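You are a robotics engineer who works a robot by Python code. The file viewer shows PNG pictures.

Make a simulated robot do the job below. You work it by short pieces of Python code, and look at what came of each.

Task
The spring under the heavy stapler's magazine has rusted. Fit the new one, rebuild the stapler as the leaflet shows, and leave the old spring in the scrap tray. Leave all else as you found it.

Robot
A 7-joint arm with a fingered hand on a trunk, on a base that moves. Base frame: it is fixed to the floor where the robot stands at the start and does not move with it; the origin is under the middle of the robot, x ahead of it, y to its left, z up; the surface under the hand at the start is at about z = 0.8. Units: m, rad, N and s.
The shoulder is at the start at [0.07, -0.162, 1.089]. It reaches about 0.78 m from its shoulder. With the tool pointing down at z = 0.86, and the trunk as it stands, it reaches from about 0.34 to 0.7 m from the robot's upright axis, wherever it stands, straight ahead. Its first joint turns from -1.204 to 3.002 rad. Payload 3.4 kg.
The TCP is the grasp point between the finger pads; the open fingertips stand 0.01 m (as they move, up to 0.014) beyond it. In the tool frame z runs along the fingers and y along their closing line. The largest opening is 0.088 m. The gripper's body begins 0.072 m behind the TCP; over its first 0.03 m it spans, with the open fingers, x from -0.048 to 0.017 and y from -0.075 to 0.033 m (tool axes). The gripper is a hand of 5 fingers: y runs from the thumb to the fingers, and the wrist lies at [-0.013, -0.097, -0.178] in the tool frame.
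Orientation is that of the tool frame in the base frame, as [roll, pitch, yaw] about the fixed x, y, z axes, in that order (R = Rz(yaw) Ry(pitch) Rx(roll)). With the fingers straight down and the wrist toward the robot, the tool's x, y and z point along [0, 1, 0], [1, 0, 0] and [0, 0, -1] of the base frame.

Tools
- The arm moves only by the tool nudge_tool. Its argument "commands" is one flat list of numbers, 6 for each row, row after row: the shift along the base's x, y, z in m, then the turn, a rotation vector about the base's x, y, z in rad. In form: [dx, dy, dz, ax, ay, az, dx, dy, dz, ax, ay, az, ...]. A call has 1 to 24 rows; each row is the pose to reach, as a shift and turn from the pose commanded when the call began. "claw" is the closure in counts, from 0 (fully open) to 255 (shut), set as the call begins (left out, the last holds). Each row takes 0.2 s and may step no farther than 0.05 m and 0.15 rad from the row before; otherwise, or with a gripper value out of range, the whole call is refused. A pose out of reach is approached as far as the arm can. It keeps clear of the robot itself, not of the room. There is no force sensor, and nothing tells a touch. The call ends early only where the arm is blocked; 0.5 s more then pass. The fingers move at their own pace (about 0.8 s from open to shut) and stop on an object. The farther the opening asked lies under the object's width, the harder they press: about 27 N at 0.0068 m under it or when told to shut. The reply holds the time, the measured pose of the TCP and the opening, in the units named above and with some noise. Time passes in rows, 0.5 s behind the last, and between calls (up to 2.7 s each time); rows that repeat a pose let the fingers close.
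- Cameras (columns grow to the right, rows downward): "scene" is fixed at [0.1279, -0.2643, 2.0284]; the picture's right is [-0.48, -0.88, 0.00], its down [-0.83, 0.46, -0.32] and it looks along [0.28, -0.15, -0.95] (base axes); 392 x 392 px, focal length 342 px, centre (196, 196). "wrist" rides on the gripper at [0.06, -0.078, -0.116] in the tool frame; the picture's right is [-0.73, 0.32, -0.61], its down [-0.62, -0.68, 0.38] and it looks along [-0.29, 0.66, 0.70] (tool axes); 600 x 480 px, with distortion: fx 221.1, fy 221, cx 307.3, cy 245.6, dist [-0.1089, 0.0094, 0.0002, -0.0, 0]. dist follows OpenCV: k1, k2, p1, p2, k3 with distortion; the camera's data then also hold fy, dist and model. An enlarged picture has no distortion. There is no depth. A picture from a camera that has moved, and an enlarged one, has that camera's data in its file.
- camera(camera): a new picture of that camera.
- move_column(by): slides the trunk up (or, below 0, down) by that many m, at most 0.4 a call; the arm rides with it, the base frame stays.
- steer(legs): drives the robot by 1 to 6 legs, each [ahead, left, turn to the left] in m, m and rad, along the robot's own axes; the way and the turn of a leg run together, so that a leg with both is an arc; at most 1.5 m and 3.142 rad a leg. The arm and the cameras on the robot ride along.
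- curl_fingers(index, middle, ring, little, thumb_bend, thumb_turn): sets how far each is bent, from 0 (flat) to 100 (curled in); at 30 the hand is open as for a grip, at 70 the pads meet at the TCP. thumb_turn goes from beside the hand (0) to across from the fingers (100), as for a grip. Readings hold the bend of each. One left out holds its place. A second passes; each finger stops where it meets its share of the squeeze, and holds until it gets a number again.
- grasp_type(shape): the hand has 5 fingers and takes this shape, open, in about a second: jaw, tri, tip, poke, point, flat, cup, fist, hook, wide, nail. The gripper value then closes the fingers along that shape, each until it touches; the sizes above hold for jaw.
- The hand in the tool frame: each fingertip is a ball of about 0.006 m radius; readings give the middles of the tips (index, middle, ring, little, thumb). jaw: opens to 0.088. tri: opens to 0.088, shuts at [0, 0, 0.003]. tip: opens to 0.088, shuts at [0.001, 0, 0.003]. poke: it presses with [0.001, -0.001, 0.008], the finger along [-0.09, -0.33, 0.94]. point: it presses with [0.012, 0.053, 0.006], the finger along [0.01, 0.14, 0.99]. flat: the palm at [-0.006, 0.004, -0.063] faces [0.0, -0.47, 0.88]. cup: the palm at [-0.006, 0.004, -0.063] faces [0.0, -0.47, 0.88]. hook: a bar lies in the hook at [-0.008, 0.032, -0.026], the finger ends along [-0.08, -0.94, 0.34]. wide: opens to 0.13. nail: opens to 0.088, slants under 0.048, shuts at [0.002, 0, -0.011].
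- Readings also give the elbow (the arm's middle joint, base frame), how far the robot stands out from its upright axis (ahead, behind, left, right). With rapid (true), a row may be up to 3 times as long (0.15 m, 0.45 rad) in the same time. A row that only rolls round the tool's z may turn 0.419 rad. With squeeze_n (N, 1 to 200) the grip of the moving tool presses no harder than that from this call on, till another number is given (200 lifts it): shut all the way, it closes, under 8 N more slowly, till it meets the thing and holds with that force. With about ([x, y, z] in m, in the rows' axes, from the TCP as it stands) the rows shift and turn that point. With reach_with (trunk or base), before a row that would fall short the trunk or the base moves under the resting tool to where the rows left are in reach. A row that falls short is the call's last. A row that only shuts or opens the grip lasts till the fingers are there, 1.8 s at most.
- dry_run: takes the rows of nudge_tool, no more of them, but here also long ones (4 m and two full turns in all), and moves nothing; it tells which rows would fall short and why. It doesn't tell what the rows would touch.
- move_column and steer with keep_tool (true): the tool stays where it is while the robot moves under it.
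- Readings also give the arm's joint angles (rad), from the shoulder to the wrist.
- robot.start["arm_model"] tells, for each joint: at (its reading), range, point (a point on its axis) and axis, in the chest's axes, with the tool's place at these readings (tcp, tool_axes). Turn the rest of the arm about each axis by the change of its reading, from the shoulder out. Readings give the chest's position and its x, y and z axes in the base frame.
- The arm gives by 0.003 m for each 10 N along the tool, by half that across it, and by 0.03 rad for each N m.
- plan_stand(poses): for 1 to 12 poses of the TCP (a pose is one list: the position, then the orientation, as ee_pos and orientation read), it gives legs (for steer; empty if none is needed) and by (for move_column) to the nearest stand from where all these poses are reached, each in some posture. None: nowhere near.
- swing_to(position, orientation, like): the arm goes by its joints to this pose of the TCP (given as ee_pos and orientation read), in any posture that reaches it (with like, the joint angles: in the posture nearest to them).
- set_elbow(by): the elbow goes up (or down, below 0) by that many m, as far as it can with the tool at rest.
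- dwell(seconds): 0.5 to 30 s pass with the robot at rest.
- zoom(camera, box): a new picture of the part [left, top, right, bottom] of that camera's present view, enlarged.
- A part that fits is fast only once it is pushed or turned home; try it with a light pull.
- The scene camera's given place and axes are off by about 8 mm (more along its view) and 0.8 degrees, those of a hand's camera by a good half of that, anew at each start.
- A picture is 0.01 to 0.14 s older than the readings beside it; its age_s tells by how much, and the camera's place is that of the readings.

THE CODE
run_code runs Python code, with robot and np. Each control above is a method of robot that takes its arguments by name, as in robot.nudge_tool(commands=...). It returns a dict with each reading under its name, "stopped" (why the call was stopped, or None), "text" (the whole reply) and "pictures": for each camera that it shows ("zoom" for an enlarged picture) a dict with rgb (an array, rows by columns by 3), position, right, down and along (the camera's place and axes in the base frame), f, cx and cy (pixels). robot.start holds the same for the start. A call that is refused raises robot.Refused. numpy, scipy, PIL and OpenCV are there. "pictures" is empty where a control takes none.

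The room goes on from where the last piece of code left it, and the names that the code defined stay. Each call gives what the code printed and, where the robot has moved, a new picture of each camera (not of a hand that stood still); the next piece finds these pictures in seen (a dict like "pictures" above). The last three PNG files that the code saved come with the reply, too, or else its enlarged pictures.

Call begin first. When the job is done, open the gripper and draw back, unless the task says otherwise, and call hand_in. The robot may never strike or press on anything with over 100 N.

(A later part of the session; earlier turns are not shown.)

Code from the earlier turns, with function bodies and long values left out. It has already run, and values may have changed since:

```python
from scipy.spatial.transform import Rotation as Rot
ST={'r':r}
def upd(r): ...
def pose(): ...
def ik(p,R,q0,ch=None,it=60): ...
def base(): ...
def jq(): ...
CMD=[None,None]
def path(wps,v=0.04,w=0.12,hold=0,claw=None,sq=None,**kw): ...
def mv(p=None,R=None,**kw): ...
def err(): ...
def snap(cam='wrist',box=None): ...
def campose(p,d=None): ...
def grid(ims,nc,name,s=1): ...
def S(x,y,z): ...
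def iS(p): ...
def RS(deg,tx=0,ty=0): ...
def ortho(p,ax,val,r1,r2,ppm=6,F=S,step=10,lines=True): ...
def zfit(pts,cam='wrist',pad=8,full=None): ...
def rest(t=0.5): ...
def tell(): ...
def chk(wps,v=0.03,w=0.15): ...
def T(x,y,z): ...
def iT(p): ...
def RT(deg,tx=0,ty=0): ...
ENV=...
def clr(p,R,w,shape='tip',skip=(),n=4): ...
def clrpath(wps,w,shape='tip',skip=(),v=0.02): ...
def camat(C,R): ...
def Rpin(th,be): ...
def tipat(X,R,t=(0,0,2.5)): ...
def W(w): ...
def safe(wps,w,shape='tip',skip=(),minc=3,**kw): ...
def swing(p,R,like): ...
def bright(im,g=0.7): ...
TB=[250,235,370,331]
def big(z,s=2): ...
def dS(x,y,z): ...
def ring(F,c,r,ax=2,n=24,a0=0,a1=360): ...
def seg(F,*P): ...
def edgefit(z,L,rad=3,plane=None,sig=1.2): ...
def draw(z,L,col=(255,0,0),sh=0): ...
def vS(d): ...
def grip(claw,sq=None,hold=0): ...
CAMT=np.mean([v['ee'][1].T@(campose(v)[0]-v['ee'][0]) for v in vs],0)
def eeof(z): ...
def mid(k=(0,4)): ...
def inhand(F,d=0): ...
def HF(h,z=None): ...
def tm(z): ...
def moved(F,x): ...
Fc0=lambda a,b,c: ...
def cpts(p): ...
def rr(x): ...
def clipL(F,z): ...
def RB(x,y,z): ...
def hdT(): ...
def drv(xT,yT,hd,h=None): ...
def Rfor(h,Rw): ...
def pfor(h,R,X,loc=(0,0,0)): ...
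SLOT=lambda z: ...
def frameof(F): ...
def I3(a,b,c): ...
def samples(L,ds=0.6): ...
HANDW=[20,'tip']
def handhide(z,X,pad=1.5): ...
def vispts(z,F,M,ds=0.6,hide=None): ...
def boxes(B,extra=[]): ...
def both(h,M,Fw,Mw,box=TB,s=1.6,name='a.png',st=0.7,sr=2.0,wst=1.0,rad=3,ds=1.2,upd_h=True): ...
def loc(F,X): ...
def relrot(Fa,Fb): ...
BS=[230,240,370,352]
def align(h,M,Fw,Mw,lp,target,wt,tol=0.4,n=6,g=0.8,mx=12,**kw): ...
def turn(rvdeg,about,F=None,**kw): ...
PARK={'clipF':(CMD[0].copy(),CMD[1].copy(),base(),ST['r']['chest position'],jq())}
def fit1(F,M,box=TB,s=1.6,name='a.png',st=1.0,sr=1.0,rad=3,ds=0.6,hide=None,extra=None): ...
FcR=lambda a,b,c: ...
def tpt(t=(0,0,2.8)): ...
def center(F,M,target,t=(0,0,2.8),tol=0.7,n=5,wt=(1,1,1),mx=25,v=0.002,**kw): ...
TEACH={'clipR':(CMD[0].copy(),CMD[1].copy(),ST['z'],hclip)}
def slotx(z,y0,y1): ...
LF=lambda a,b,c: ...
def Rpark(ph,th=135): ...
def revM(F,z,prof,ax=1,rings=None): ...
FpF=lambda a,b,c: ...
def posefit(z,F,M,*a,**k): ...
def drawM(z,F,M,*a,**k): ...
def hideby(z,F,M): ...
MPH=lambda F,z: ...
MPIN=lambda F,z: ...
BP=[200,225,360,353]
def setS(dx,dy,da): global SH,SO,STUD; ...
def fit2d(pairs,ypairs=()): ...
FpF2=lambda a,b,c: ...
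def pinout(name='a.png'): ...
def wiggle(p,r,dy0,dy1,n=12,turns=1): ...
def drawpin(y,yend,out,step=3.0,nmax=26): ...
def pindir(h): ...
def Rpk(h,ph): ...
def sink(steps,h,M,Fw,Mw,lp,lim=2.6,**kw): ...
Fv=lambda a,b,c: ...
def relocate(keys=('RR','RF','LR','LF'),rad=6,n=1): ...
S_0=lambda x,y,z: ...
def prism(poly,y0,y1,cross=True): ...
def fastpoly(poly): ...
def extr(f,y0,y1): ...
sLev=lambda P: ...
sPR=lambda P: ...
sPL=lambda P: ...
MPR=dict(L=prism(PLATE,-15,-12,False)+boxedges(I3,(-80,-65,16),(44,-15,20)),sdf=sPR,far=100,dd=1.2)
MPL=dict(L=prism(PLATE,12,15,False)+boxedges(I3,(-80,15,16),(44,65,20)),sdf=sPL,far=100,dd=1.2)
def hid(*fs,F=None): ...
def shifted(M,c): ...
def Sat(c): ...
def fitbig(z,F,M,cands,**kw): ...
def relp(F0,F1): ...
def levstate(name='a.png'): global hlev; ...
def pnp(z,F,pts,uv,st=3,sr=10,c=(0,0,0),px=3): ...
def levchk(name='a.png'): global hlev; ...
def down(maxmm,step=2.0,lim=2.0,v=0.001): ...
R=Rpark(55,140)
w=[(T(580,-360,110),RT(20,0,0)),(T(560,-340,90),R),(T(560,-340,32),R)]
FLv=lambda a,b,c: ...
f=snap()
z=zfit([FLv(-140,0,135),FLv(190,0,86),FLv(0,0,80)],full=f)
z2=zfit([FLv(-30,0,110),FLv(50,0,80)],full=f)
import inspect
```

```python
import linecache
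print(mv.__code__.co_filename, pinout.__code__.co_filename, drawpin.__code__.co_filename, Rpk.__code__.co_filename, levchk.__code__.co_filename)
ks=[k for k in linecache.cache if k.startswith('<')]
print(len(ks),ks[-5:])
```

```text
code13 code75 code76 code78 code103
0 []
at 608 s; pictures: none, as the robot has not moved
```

```python
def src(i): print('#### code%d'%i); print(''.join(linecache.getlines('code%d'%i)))
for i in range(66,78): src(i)
```

```text
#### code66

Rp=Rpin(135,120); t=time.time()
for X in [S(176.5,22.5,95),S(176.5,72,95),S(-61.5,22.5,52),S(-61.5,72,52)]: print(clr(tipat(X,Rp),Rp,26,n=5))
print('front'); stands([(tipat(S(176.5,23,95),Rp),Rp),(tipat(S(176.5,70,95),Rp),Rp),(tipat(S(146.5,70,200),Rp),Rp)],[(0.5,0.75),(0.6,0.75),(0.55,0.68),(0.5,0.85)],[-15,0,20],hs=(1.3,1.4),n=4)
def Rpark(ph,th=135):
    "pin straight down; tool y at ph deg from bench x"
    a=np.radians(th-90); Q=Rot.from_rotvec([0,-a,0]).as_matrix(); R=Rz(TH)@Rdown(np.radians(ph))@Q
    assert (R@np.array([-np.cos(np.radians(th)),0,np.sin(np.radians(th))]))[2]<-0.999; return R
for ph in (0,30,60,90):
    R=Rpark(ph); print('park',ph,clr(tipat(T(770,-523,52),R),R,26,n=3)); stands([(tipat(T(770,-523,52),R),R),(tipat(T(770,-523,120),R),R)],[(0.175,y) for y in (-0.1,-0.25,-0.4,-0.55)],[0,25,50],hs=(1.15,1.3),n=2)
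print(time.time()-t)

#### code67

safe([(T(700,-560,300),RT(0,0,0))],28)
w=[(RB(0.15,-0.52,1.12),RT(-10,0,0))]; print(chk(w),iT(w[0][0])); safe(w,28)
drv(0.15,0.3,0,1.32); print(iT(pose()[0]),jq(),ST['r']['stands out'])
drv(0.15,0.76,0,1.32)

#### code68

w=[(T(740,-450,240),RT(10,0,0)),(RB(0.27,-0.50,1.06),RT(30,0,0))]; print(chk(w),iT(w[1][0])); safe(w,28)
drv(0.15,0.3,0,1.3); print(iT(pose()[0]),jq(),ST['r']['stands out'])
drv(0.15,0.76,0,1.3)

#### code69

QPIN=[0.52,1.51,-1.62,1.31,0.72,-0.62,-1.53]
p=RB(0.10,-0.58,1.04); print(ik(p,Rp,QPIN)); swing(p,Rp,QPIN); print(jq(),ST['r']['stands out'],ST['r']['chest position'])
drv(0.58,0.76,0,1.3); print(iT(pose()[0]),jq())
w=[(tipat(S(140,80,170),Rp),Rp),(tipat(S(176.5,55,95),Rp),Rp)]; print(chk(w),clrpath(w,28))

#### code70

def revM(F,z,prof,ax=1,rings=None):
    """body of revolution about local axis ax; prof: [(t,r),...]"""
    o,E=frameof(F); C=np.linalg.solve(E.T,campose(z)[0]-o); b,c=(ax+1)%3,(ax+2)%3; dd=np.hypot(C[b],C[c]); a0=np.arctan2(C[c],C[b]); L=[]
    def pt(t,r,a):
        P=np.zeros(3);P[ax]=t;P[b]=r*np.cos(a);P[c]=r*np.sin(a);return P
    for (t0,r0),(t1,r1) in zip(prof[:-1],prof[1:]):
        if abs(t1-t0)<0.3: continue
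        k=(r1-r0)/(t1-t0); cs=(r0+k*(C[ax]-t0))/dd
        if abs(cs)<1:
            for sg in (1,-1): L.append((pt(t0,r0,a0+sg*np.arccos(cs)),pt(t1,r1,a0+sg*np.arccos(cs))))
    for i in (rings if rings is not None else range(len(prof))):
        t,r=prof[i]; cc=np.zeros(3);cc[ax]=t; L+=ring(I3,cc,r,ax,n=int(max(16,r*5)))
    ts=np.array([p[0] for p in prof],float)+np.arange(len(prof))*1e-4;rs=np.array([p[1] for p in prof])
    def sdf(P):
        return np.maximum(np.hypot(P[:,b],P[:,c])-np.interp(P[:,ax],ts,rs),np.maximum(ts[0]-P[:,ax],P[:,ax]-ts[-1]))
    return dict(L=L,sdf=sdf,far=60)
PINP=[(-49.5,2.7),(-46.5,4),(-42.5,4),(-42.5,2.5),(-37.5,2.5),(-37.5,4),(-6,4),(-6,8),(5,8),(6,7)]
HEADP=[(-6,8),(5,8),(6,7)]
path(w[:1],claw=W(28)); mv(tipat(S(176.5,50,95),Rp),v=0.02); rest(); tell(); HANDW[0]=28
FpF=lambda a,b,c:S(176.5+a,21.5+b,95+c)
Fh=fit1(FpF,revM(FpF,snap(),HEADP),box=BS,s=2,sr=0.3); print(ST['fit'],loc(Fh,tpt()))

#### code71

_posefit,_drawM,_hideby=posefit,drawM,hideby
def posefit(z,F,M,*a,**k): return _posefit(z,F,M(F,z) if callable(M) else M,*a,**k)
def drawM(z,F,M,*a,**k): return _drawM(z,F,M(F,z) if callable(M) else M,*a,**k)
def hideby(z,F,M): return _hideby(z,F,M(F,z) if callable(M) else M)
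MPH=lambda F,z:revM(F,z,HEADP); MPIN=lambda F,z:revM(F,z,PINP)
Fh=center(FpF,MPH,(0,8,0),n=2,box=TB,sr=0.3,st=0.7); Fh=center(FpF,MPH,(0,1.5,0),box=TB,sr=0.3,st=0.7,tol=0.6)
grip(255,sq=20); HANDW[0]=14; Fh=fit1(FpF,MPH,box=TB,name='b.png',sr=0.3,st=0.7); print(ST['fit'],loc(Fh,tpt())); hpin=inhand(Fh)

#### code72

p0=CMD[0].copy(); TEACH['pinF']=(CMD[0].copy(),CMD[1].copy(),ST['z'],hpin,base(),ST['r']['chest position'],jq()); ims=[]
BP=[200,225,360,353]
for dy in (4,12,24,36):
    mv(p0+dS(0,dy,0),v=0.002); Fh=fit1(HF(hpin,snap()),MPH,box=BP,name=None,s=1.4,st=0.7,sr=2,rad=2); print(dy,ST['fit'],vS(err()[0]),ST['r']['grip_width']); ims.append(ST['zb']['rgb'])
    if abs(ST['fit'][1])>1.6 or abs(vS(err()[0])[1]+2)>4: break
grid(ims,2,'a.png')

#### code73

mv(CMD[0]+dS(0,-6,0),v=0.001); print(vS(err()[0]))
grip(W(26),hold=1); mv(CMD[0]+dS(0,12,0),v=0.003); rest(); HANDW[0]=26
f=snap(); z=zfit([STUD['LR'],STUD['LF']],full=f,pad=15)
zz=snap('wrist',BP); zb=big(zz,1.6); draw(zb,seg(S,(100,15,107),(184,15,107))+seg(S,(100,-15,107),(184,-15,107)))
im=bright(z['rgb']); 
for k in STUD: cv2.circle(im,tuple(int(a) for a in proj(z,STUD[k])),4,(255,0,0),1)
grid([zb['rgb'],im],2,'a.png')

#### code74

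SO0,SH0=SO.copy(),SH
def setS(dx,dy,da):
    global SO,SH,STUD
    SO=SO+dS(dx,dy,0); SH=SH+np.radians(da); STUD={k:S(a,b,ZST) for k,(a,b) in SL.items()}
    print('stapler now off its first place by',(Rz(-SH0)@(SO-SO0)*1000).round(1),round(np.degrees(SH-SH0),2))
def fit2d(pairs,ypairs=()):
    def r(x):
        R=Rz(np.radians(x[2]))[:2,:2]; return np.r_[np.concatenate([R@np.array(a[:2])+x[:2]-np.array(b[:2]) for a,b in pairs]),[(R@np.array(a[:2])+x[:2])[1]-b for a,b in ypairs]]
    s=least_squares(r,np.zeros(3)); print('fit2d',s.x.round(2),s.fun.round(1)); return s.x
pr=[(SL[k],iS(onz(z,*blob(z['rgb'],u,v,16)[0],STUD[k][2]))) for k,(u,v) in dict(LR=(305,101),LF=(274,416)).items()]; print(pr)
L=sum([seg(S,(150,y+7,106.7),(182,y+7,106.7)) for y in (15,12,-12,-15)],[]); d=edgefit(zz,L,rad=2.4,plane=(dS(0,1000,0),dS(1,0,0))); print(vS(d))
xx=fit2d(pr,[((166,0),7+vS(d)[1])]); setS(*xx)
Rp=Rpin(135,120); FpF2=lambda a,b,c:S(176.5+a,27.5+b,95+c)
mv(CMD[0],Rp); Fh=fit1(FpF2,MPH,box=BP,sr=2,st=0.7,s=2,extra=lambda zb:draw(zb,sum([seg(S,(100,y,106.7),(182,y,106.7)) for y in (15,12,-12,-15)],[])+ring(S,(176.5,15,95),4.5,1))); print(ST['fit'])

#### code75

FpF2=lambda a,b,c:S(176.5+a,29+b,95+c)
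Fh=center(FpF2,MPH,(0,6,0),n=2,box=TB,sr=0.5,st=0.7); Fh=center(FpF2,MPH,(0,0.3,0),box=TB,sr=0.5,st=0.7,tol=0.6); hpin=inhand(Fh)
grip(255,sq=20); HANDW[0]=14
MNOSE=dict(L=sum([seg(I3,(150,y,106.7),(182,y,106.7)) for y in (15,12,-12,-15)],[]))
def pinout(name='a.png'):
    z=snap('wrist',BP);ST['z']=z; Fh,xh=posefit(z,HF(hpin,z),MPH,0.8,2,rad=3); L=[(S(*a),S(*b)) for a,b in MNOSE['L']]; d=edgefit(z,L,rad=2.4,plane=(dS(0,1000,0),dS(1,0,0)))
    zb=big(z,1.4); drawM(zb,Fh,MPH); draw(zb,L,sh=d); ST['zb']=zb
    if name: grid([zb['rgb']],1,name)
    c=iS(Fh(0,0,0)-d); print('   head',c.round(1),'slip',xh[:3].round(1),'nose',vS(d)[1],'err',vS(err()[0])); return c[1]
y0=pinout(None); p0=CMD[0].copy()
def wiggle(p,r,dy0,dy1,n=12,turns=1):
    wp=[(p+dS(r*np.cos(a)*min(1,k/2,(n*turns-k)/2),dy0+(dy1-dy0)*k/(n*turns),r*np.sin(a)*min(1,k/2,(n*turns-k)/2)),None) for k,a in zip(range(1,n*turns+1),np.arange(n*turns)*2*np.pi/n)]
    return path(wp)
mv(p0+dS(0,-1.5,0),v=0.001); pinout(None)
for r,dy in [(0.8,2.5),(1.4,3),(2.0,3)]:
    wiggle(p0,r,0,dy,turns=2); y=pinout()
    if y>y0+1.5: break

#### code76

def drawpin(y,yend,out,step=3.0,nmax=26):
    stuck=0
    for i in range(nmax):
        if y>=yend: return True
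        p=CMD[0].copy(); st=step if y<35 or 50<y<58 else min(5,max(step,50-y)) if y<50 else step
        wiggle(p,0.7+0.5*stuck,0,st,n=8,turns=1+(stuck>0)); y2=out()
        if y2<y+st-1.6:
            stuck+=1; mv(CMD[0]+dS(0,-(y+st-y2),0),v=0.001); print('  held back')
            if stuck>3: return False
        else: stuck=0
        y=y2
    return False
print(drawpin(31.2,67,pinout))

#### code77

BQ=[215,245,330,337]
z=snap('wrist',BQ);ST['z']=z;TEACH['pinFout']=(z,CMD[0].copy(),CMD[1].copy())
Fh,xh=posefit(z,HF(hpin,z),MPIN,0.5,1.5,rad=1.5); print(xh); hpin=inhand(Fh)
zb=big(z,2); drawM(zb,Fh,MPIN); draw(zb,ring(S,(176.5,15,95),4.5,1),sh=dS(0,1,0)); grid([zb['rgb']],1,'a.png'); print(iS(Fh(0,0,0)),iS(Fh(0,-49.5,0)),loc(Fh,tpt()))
at 608 s; pictures: none, as the robot has not moved
```

```python
print(iT(pose()[0]),jq())
mv(T(560,-340,110),v=0.03); safe([(T(560,-300,200),RT(20))],38,'tri',v=0.04)
upd(robot.grasp_type(shape='tip')); mv(claw=W(28),hold=2); HANDW[:]=[28,'tip']
w=[(S(0,-40,190),RS(90))]; print(chk(w)); safe(w,28); rest(); 
f=snap(); z=zfit([S(-90,-70,20),S(190,70,20),S(190,-70,110),S(-90,70,110)],full=f); grid([bright(z['rgb'])],1,'a.png',2); tell()
```

```text
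[ 559.5057 -339.2575   33.3   ] [ 0.689  1.391 -2.135  1.798 -1.114 -1.031  1.587]
(0.194, 1.124, array([ 0.94,  0.8 , -1.15,  1.96,  1.11, -1.03,  0.07]))
S [ -1.  -40.5 191.3] err [-1.  -0.5  1.3] [-0.03  0.23 -0.1 ] grip 0.0272 q [ 0.749  0.71  -0.874  1.969  1.058 -1.21  -0.023]
at 617 s; pictures: scene, wrist, a.png
```

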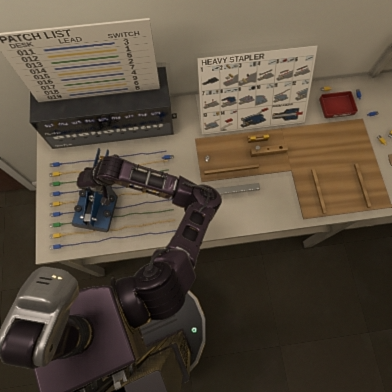

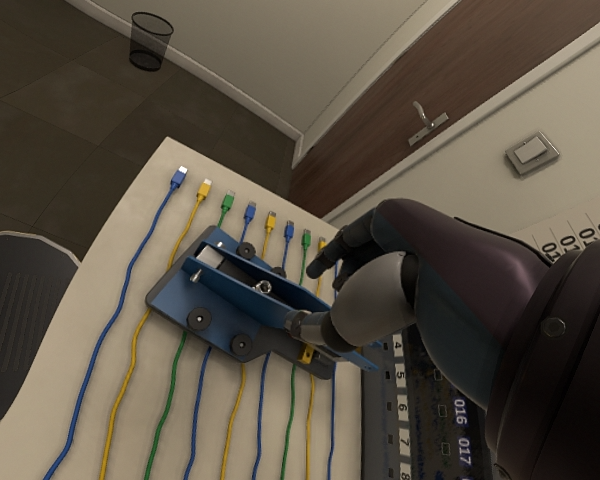

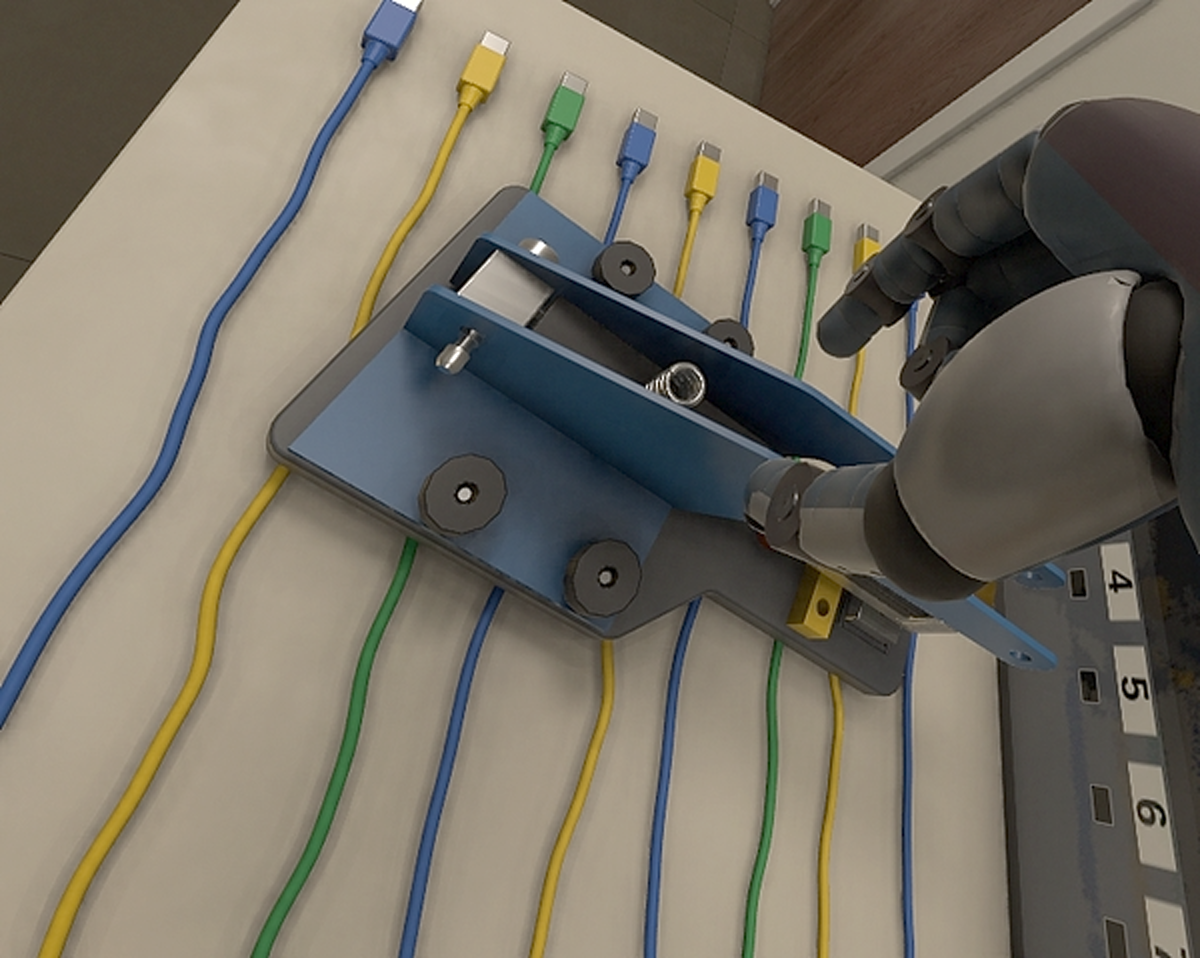

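```python
Rp=Rpin(135,120)
for X in [S(-61.5,22.5,52),S(-61.5,45,52),S(-61.5,72,52)]: print(clr(tipat(X,Rp),Rp,26,n=5))
w=[(T(560,-250,260),RT(30)),(RB(0.27,-0.50,1.06),RT(45,0,0))]; print(chk(w),iT(w[1][0])); safe(w,28)
drv(0.15,0.3,0,1.3); print(iT(pose()[0]),jq(),ST['r']['stands out'])
drv(0.15,0.76,0,1.3); print(iT(pose()[0]),jq())
```

```text
[(1.1, 'index', 'plateL'), (2.2, 'thumb', 'plateL'), (6.0, 'ring', 'plateL'), (6.1, 'index', 'mag'), (7.5, 'thumb', 'mag')]
[(6.7, 'index', 'plateL'), (11.6, 'index', 'base'), (12.9, 'middle', 'plateL'), (15.6, 'middle', 'base'), (19.5, 'ring', 'plateL')]
[(10.7, 'index', 'plateL'), (15.0, 'index', 'base'), (26.3, 'index', 'nutLR'), (27.0, 'ring', 'table'), (27.6, 'index', 'table')]
(0.122, 1.13, array([ 1.37,  2.04, -1.63,  1.72,  2.21, -0.95, -1.1 ])) [ 553.2372 -411.9329  260.    ]
base [ 0.2511  0.2234 -0.372 ] T [0.1509 0.3003]
[ 418.2313 -197.2731  281.    ] [-0.251  2.288 -1.131  1.752  0.77   0.833  0.724] [0.31, 0.261, 0.261, 0.611]
base [ 0.4183  0.6412 -0.381 ] T [0.1521 0.7503]
[417.17   253.5621 282.3   ] [-0.255  2.283 -1.131  1.744  0.768  0.838  0.728]
at 628 s; pictures: scene, wrist
```

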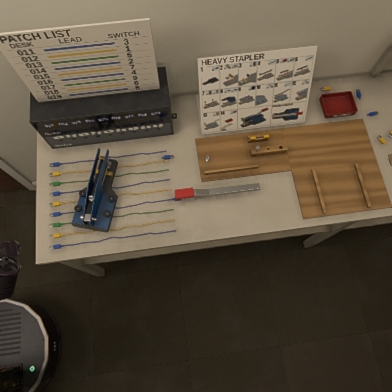

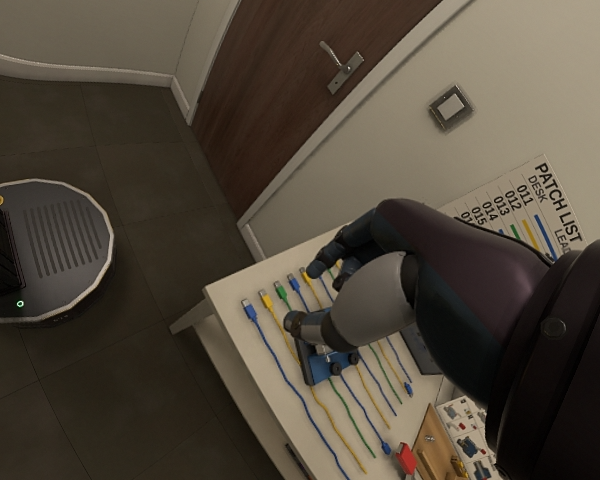

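```python
QPR=[0.34,1.51,-1.68,1.6,0.41,-0.77,-1.1]
p=RB(0.10,-0.58,1.04); print(ik(p,Rp,QPR)); swing(p,Rp,QPR); print(jq(),ST['r']['stands out'],ST['r']['chest position'])
drv(0.42,0.76,0,1.3); print(iT(pose()[0]),jq())
w=[(tipat(S(-61.5,90,150),Rp),Rp),(tipat(S(-61.5,45,56),Rp),Rp)]; print(chk(w),clrpath(w,28)); print(chk(w+[(tipat(S(-61.5,22,52),Rp),Rp),(tipat(S(-61.5,75,52),Rp),Rp)]))
```

```text
(array([ 0.0575,  2.1436, -1.5184,  2.2437,  0.1371, -0.7414, -0.7833]), np.float64(3.1401849173675503e-16), np.float64(0.26961606026898766))
[ 0.012  2.154 -1.497  2.264  0.11  -0.754 -0.744] [0.261, 0.261, 0.261, 0.599] [0.4167, 0.6393, 1.2983]
base [ 0.6721  0.5521 -0.383 ] T [0.4209 0.7612]
[517.1831 178.3645 239.5   ] [ 0.01   2.152 -1.494  2.262  0.113 -0.756 -0.742]
(0.279, 0.955, array([-0.1 ,  1.49, -1.12,  1.65,  0.33, -0.86, -1.1 ])) (10.0, 'index', 'plateL')
(0.279, 0.951, array([-0.06,  1.45, -1.13,  1.72,  0.32, -0.96, -1.1 ]))
at 632 s; pictures: scene, wrist
```

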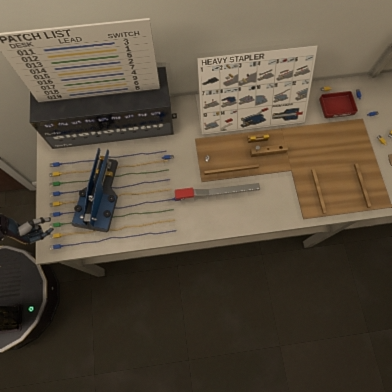

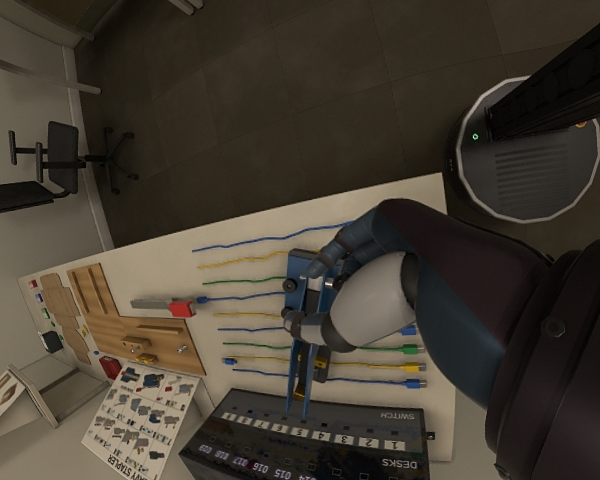

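```python
safe(w[:1],28,claw=W(28)); safe(w[1:],28,v=0.02); rest(); tell(); HANDW[:]=[28,'tip']
FpR=lambda a,b,c:S(-61.5+a,21.5+b,52+c)
Fh=fit1(FpR,MPH,box=BS,s=2,sr=0.3,extra=lambda zb:(drawM(zb,S,MPL,(255,0,0)),drawM(zb,S,MPR,(255,0,0)))); print(ST['fit'],loc(Fh,tpt()))
```

```text
S [-62.5  45.8  57.2] err [ 0.5 -0.9  0.3] [-0.01  0.05  0.07] grip 0.0272 q [-0.119  1.491 -1.1    1.663  0.328 -0.867 -1.108]
[ 1.8  0.8  0.6 -0.   0.   0.2] [ 0.762  23.8304  5.5152]
at 636 s; pictures: scene, wrist, a.png
```

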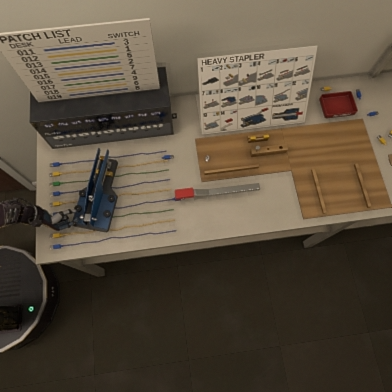

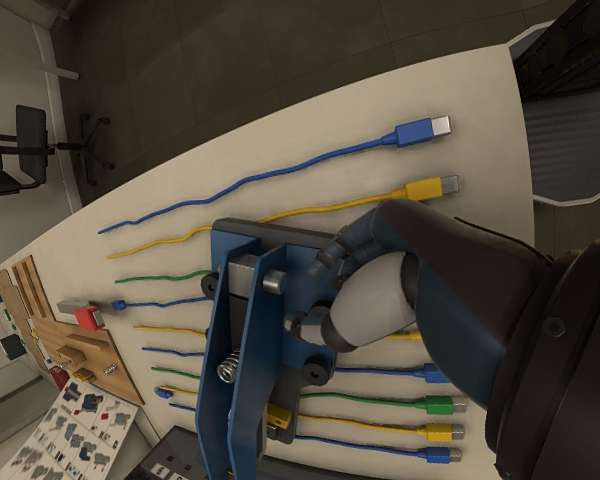

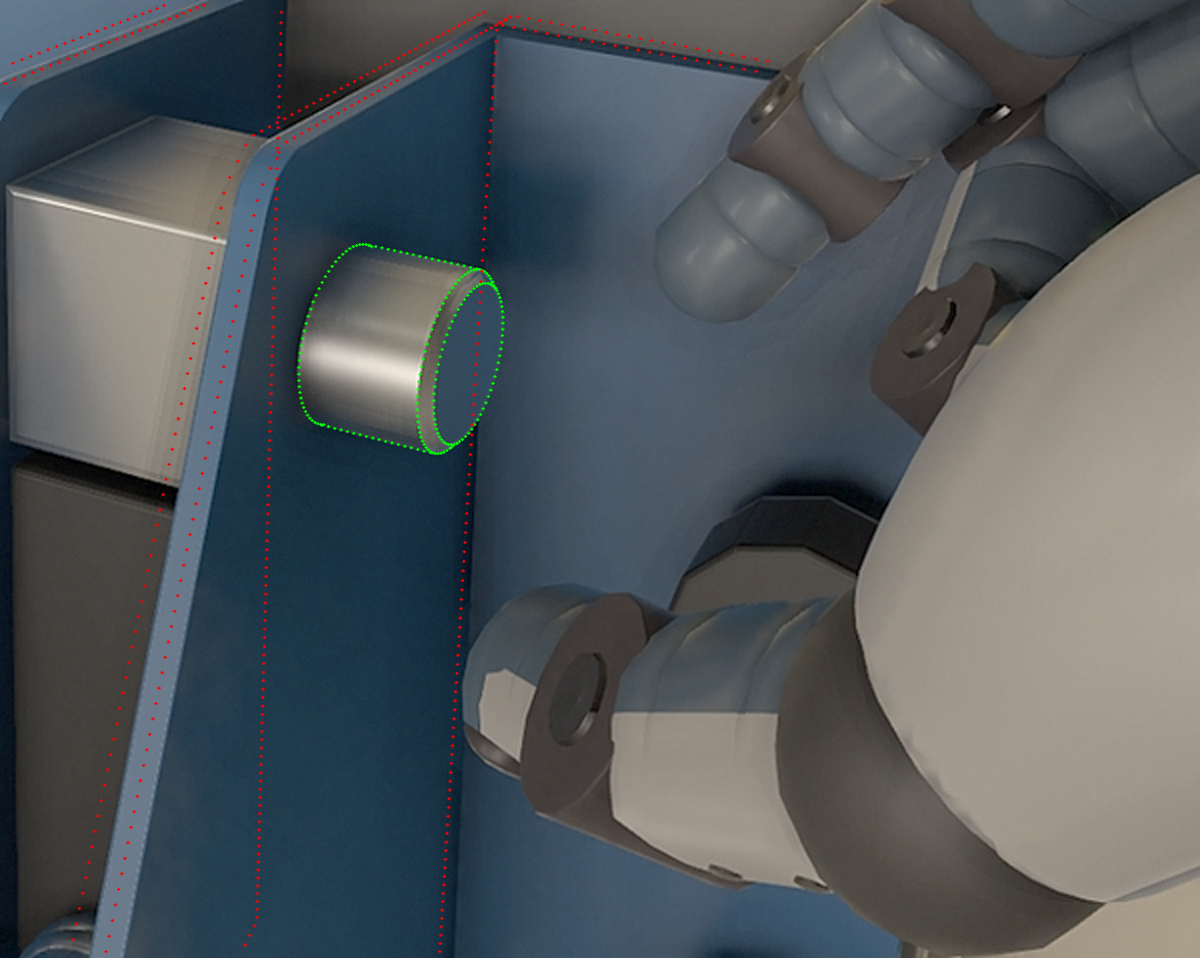

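```python
FpR=Fh
Fh=center(FpR,MPH,(0,8,0),n=2,box=TB,sr=0.3,st=0.7); Fh=center(FpR,MPH,(0,1.3,0),box=TB,sr=0.3,st=0.7,tol=0.6); hpin=inhand(Fh); print(iS(Fh(0,0,0)))
grip(255,sq=20); HANDW[0]=14; Fh=fit1(FpR,MPH,box=BP,name='b.png',sr=0.3,st=0.7,extra=lambda zb:(drawM(zb,S,MPL,(255,0,0)),drawM(zb,S,MPR,(255,0,0)))); print(ST['fit'],loc(Fh,tpt()),iS(Fh(0,0,0))); hpin=inhand(Fh)
TEACH['pinR']=(CMD[0].copy(),CMD[1].copy(),ST['z'],hpin,base(),ST['r']['chest position'],jq())
```

```text
c 0 [ 0.8 23.8  5.3] [-0.   0.1  0.2  0.   0.   0.1]
  c 1 [-1.4  8.3 -0.9] [ 0.3 -0.2 -0.7 -0.  -0.   0.1]
  c 0 [-1.4  8.3 -0.9] [ 0.3 -0.2 -0.7 -0.  -0.   0.1]
  c 1 [ 0.3  2.1 -0.3] [-0.3 -1.2  0.  -0.   0.   0.1]
  c 2 [0.4 1.2 0.5] [-1.8 -0.6 -0.5  0.   0.   0.1]
[-61.4761  21.6507  52.094 ]
grip 0.0108 [66.0, 96.0, 98.0, 99.0, 66.0, 100.0] [[-0.0004, 0.0103, 0.0027], [-0.0069, -0.0028, -0.0439], [0.0008, -0.0113, 0.0017]]
[-2.  -0.4 -0.9 -0.  -0.   0.2] [0.4356 0.8573 1.2357] [-61.7442  21.8658  51.644 ]
at 641 s; pictures: scene, wrist, a.png, b.png
```

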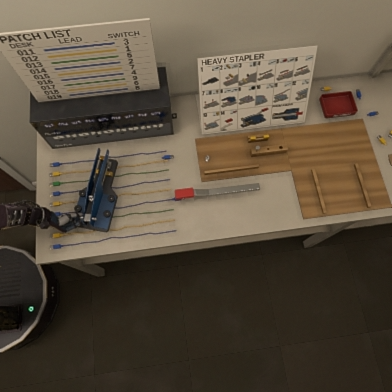

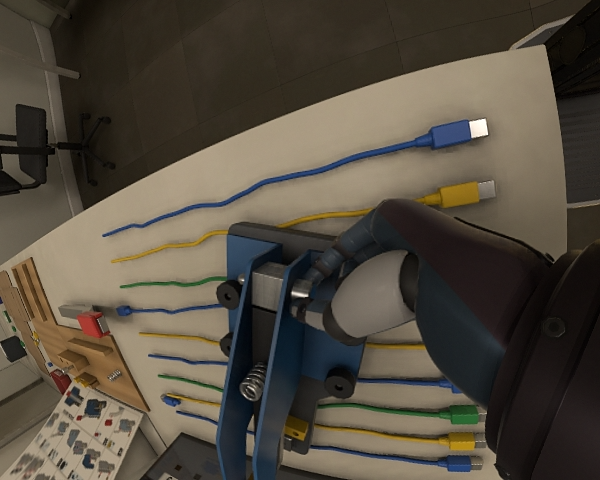

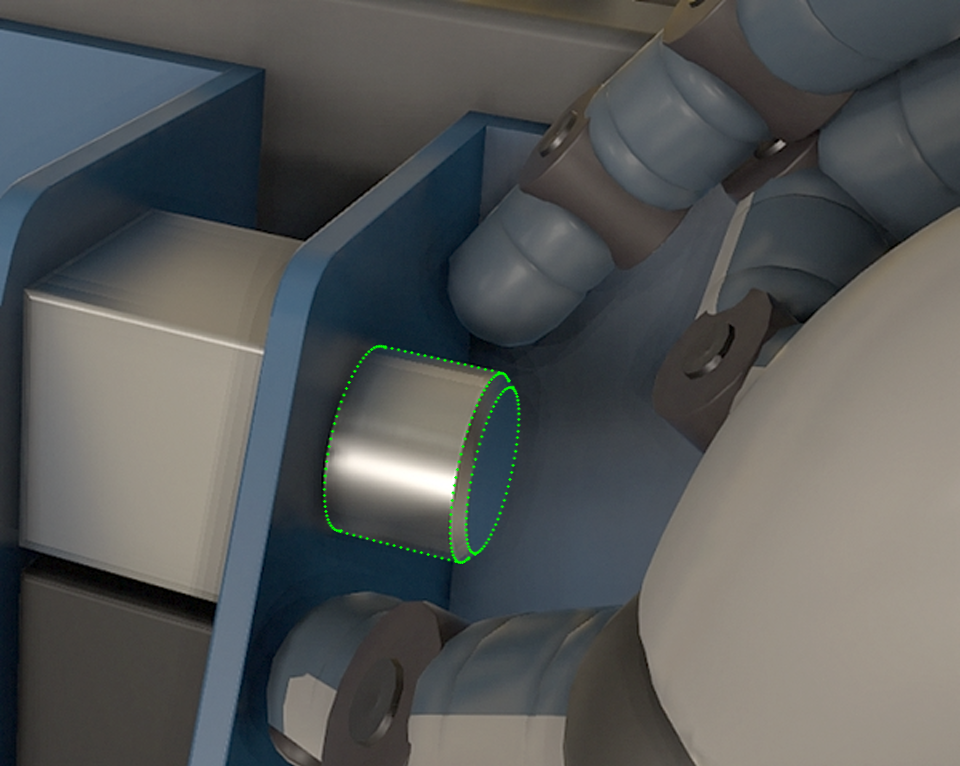

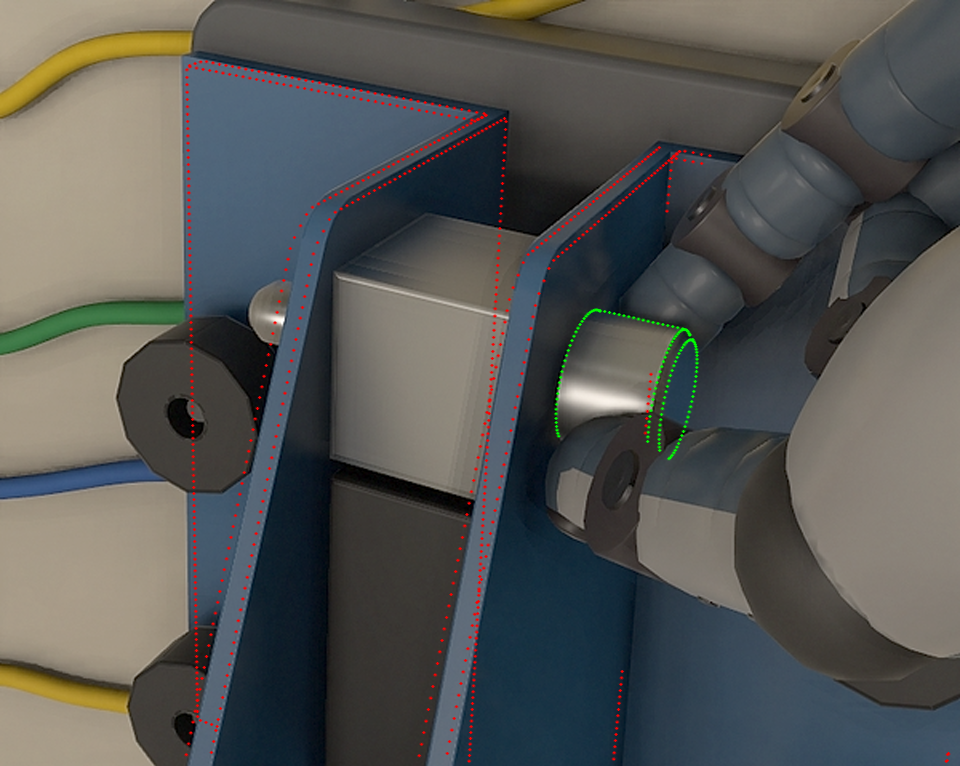

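```python
LREAR=seg(I3,(-80,15,22),(-80,15,60))+seg(I3,(-80,-12,20),(-80,-12,60))+seg(I3,(-78,-65,20),(-45,-65,20))+seg(I3,(-80,-63,20),(-80,-17,20))+seg(I3,(-76,15,65.9),(-66,15,69.4))+seg(I3,(-76,12,65.9),(-66,12,69.4))+seg(I3,(-76,-15,65.9),(-40,-15,78.6))+seg(I3,(-76,-12,65.9),(-40,-12,78.6))
BR=[170,215,350,359]
def pinoutR(name='a.png'):
    z=snap('wrist',BR);ST['z']=z; Fh,xh=posefit(z,HF(hpin,z),MPH,0.8,2,rad=3); L=[(S(*a),S(*b)) for a,b in LREAR]; d=edgefit(z,L,rad=2.4,plane=(dS(0,1000,0),dS(1000,0,0)))
    zb=big(z,1.4); drawM(zb,Fh,MPH); draw(zb,L,sh=d); ST['zb']=zb
    if name: grid([zb['rgb']],1,name)
    c=iS(Fh(0,0,0)-d); print('   head',c.round(1),'slip',xh[:3].round(1),'body',vS(d)[:2],'err',vS(err()[0])); return c[1]
y=pinoutR(None)
print(drawpin(y,34,pinoutR))
```

```text
head [-60.2  20.8  51.7] slip [-0.   0.1  0.1] body [-1.5  1.2] err [-0.4 -0.8  1.4]
   head [-60.5  22.9  52.2] slip [-0.3 -0.   0.1] body [0.6 0.7] err [-0.9 -0.7  0.6]
   head [-60.4  25.7  51.3] slip [-0.4 -0.   0.1] body [-0.4  1.3] err [-0.7 -0.8  0. ]
   head [-60.6  27.2  51.3] slip [-0.4 -0.4 -0.1] body [-0.1  2.6] err [-0.3 -1.8  0.6]
   head [-60.5  27.1  51.5] slip [-0.5 -1.1  0.1] body [0.1 2. ] err [-0.4 -4.   1.7]
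  held back
   head [-60.4  27.1  51.9] slip [-0.2 -1.1  0.2] body [0.1 2.1] err [-0.6 -3.9  2. ]
  held back
   head [-60.6  27.3  52.5] slip [-0.2 -1.3  0.5] body [-0.5  0.7] err [-1.4 -3.9  1.7]
  held back
   head [-60.6  27.2  52. ] slip [-0.2 -1.5  0.5] body [-0.6  0.9] err [-1.7 -4.1  1.9]
  held back
False
at 663 s; pictures: scene, wrist, a.png
```

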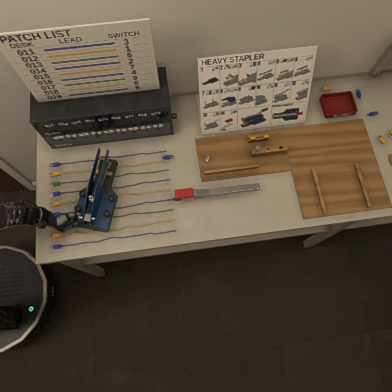

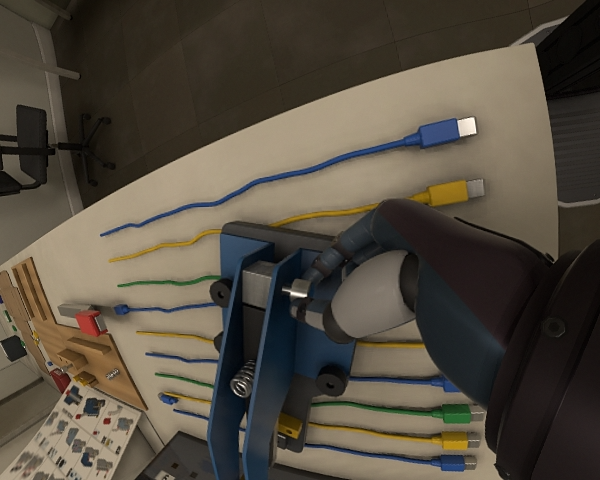

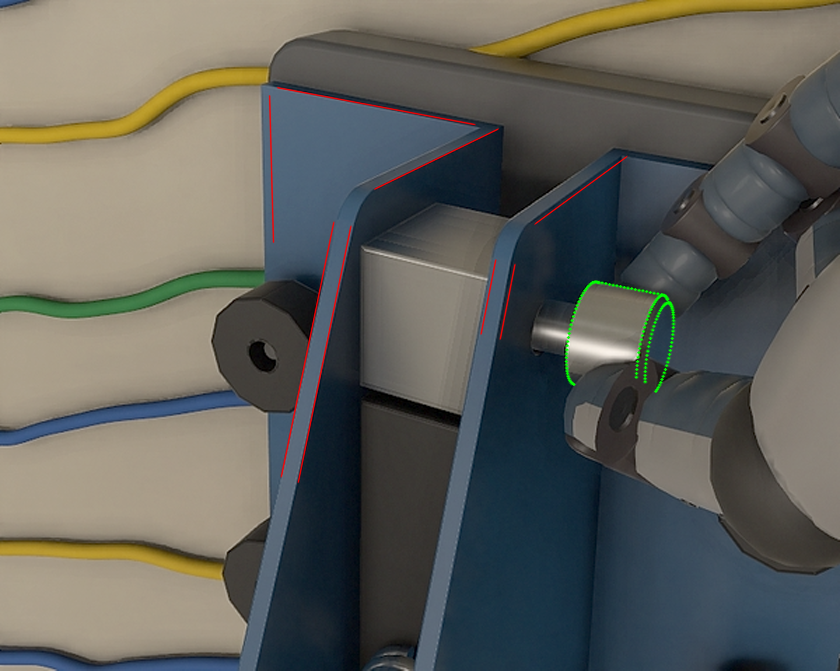

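```python
mv(CMD[0]+dS(0,-2,0),v=0.001); y=pinoutR(None); p0=CMD[0].copy()
done=False
for dx,dz in [(0,-1.5),(0,1.5),(1.5,0),(-1.5,0)]:
    path([(p0+dS(0,-1,0),None),(p0+dS(dx,-1,dz),None),(p0+dS(dx,3.5,dz),None)],v=0.0012); print(dx,dz); y2=pinoutR()
    if y2>28.6: done=True; break
    mv(p0+dS(dx,0,dz),v=0.0012)
print(done)
```

```text
head [-59.9  26.6  50.6] slip [-0.1 -0.5  0.2] body [-0.5  1.2] err [-0.3 -0.3  1. ]
0 -1.5
   head [-60.6  27.7  52. ] slip [-0.2 -1.4  0.4] body [-1.3  0.9] err [ 0.7 -2.8  1.8]
0 1.5
   head [-60.8  27.3  53.9] slip [-0.5 -1.7  0.5] body [-0.4  1.4] err [-0.5 -0.7  0.6]
1.5 0
   head [-60.   27.   51.4] slip [-0.4 -1.3  0.4] body [0.2 2. ] err [-2.5 -2.1 -0.1]
-1.5 0
   head [-60.9  27.5  52.6] slip [ 0.2 -0.9  0.3] body [0.  0.8] err [ 1.3 -2.7  1.2]
False
at 674 s; pictures: scene, wrist, a.png
```

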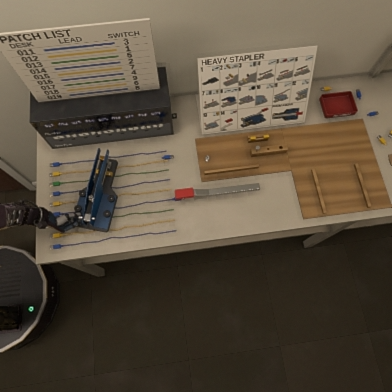

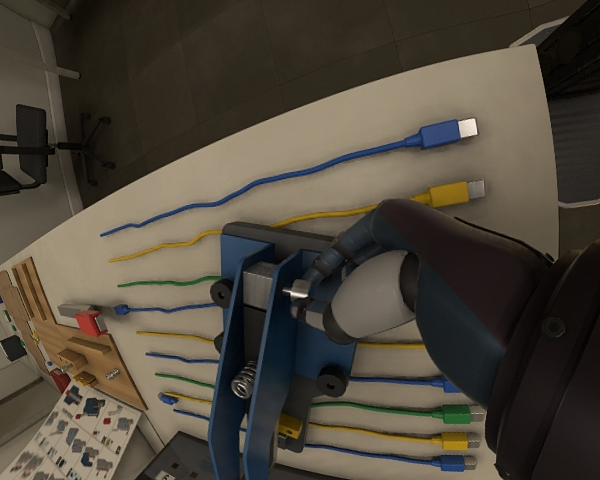

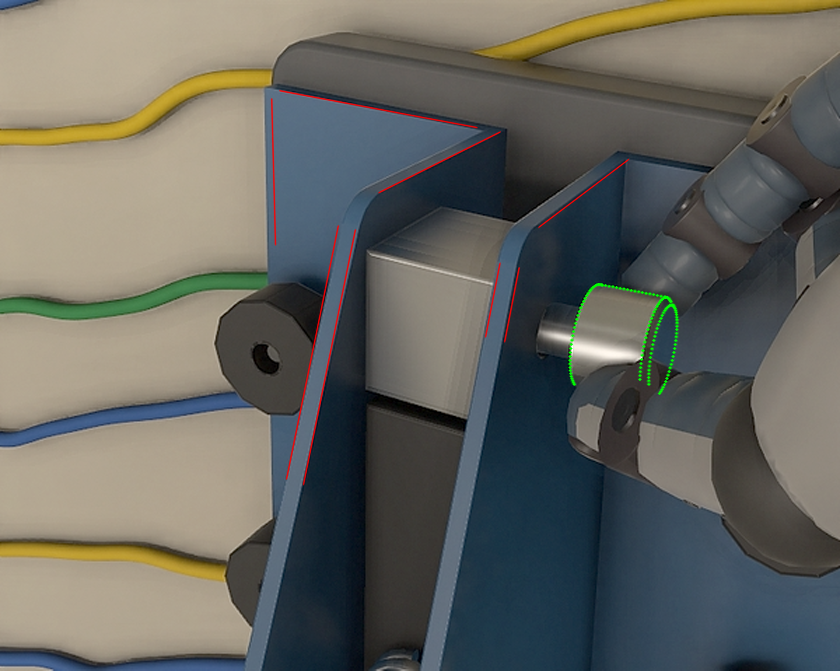

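```python
mv(p0+dS(0,-1,0),v=0.001); pinoutR(None)
for dx,dz in [(0,-3.2),(0,3.0)]:
    path([(p0+dS(0,-1.5,0),None),(p0+dS(dx,-1.5,dz),None),(p0+dS(dx,-1.5,dz),None),(p0+dS(dx,3.0,dz),None)],v=0.0012); print(dx,dz); y2=pinoutR()
    if y2>28.6: done=True; break
    mv(p0+dS(dx,-1,dz),v=0.0012)
print(done)
```

```text
head [-60.7  26.7  52.3] slip [-0.1 -0.3  0.4] body [0.3 0.3] err [-1.4 -0.1  0.4]
0 -3.2
   head [-59.9  26.9  50.7] slip [-0.1 -1.3  0.5] body [0.  1.9] err [ 0.2 -2.7  3.1]
0 3.0
   head [-60.8  27.1  53.9] slip [-0.7 -1.1 -0.1] body [-0.1  0.7] err [ 0.5 -2.5  0.2]
False
at 681 s; pictures: scene, wrist, a.png
```

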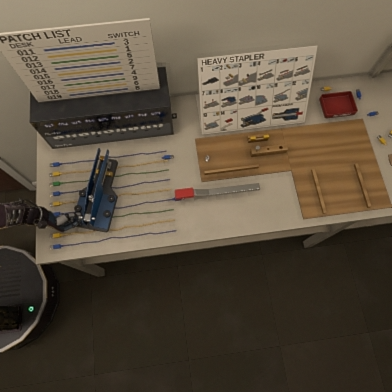

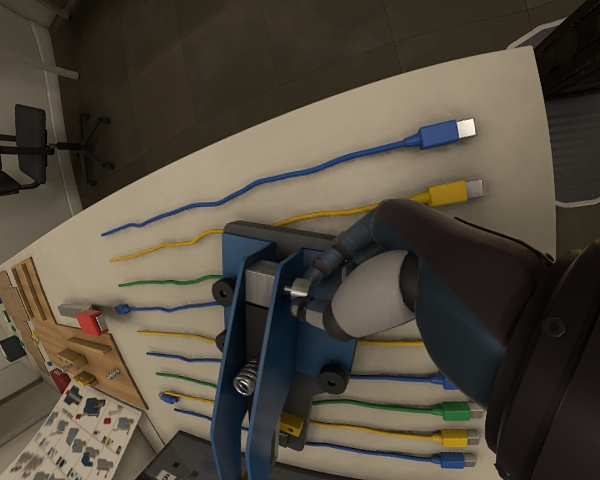

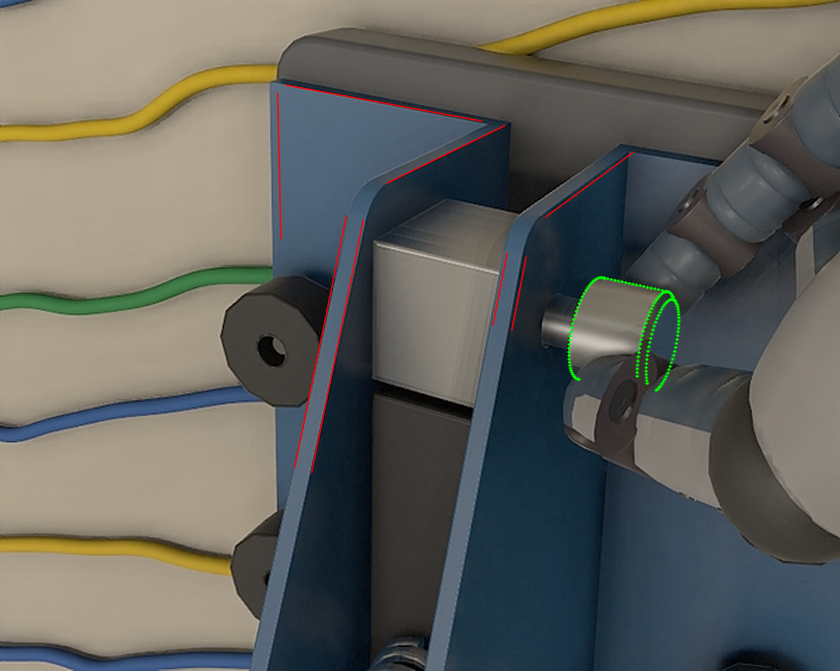

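```python
path([(p0+dS(0,-1,3),None),(p0+dS(0,-1,0),None)],v=0.001); pinoutR(None)
grip(W(27),hold=1); HANDW[0]=27
safe([(p0+dS(0,14,0),None)],27,minc=0,v=0.004); safe([(p0+dS(0,20,50),None)],27,v=0.02)
R2=Rot.from_rotvec(dS(1000,0,0)*np.radians(35)).as_matrix()@Rp
for a in (20,35,50):
    R2=Rot.from_rotvec(dS(1000,0,0)*np.radians(a)).as_matrix()@Rp; p=camat(S(-61,-70,190),R2); print(a,iS(p),chk([(p,R2)]),clr(p,R2,27))
print(iS(campose(snap())[0]))
```

```text
head [-60.8  26.   51.5] slip [-0.3  0.  -0.1] body [-0.1  2.1] err [-0.2  0.2  0.3]
grip 0.0271 [57.0, 93.0, 96.0, 98.0, 58.0, 100.0] [[-0.0003, 0.0188, 0.0028], [-0.007, -0.0037, -0.0401], [-0.0005, -0.0206, 0.0033]]
20 [  9.0069 -61.6833  60.7635] (0.034, 0.988, array([-0.05,  1.34, -0.83,  0.76,  1.94, -0.52, -2.97])) [(-12.1, 'little', 'mag'), (-11.2, 'palm', 'plateL'), (-7.9, 'middle', 'plateR'), (-7.7, 'little', 'plateL')]
35 [  9.0069 -28.5178  67.3197] (-0.059, 1.005, array([-0.27,  1.31, -0.38,  0.73,  2.07, -0.8 , -3.  ])) [(-9.5, 'index', 'mag'), (-9.3, 'middle', 'mag'), (-7.3, 'index', 'plateR'), (-7.1, 'ring', 'plateL')]
50 [ 9.0069  1.8207 82.2363] (-0.13, 1.011, array([ 0.02,  1.38, -0.88,  0.62,  2.61, -1.02, -3.  ])) [(-6.8, 'index', 'plateL'), (-6.7, 'thumb', 'plateR'), (0.9, 'index', 'mag'), (4.5, 'middle', 'plateL')]
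[-133.5215   88.3407  228.5035]
at 686 s; pictures: scene, wrist, 977_zoom.png
```

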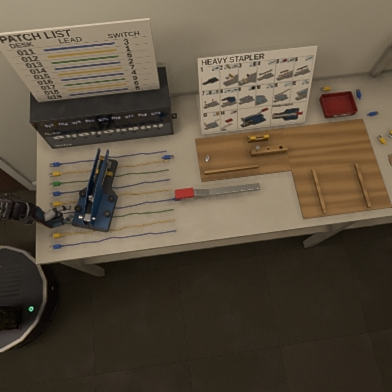

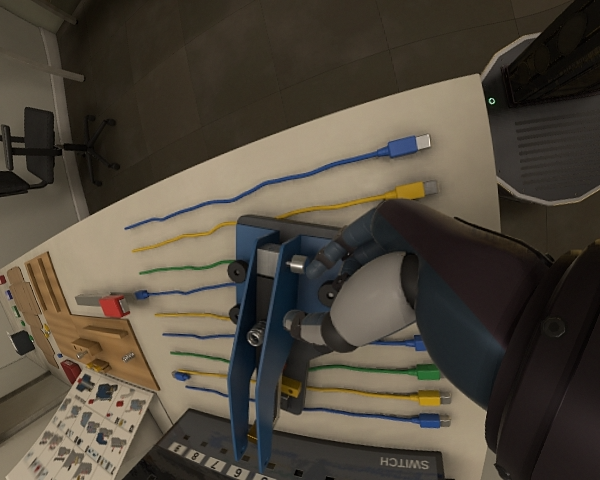

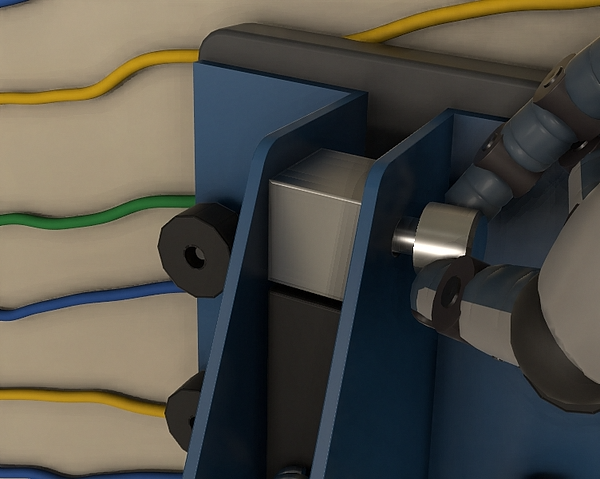

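```python
w=[(S(-30,40,140),Rp),(S(10,-85,130),Rp)]; print(chk(w),clrpath(w,27)); safe(w,27,v=0.03); rest()
f=snap(); z=zfit([S(-80,-30,40),S(-40,15,70)],full=f,pad=2); zb=big(z,2); draw(zb,ring(S,(-61.5,-15,52),4.5,1)); grid([zb['rgb']],1,'a.png'); print(iS(campose(z)[0]))
```

```text
(0.559, 1.019, array([-0.06,  1.56, -0.99,  1.14,  0.98, -0.49, -1.9 ])) (14.6, 'little', 'plateR')
[-58.4344 -47.1203 256.7103]
at 689 s; pictures: scene, wrist, a.png
```

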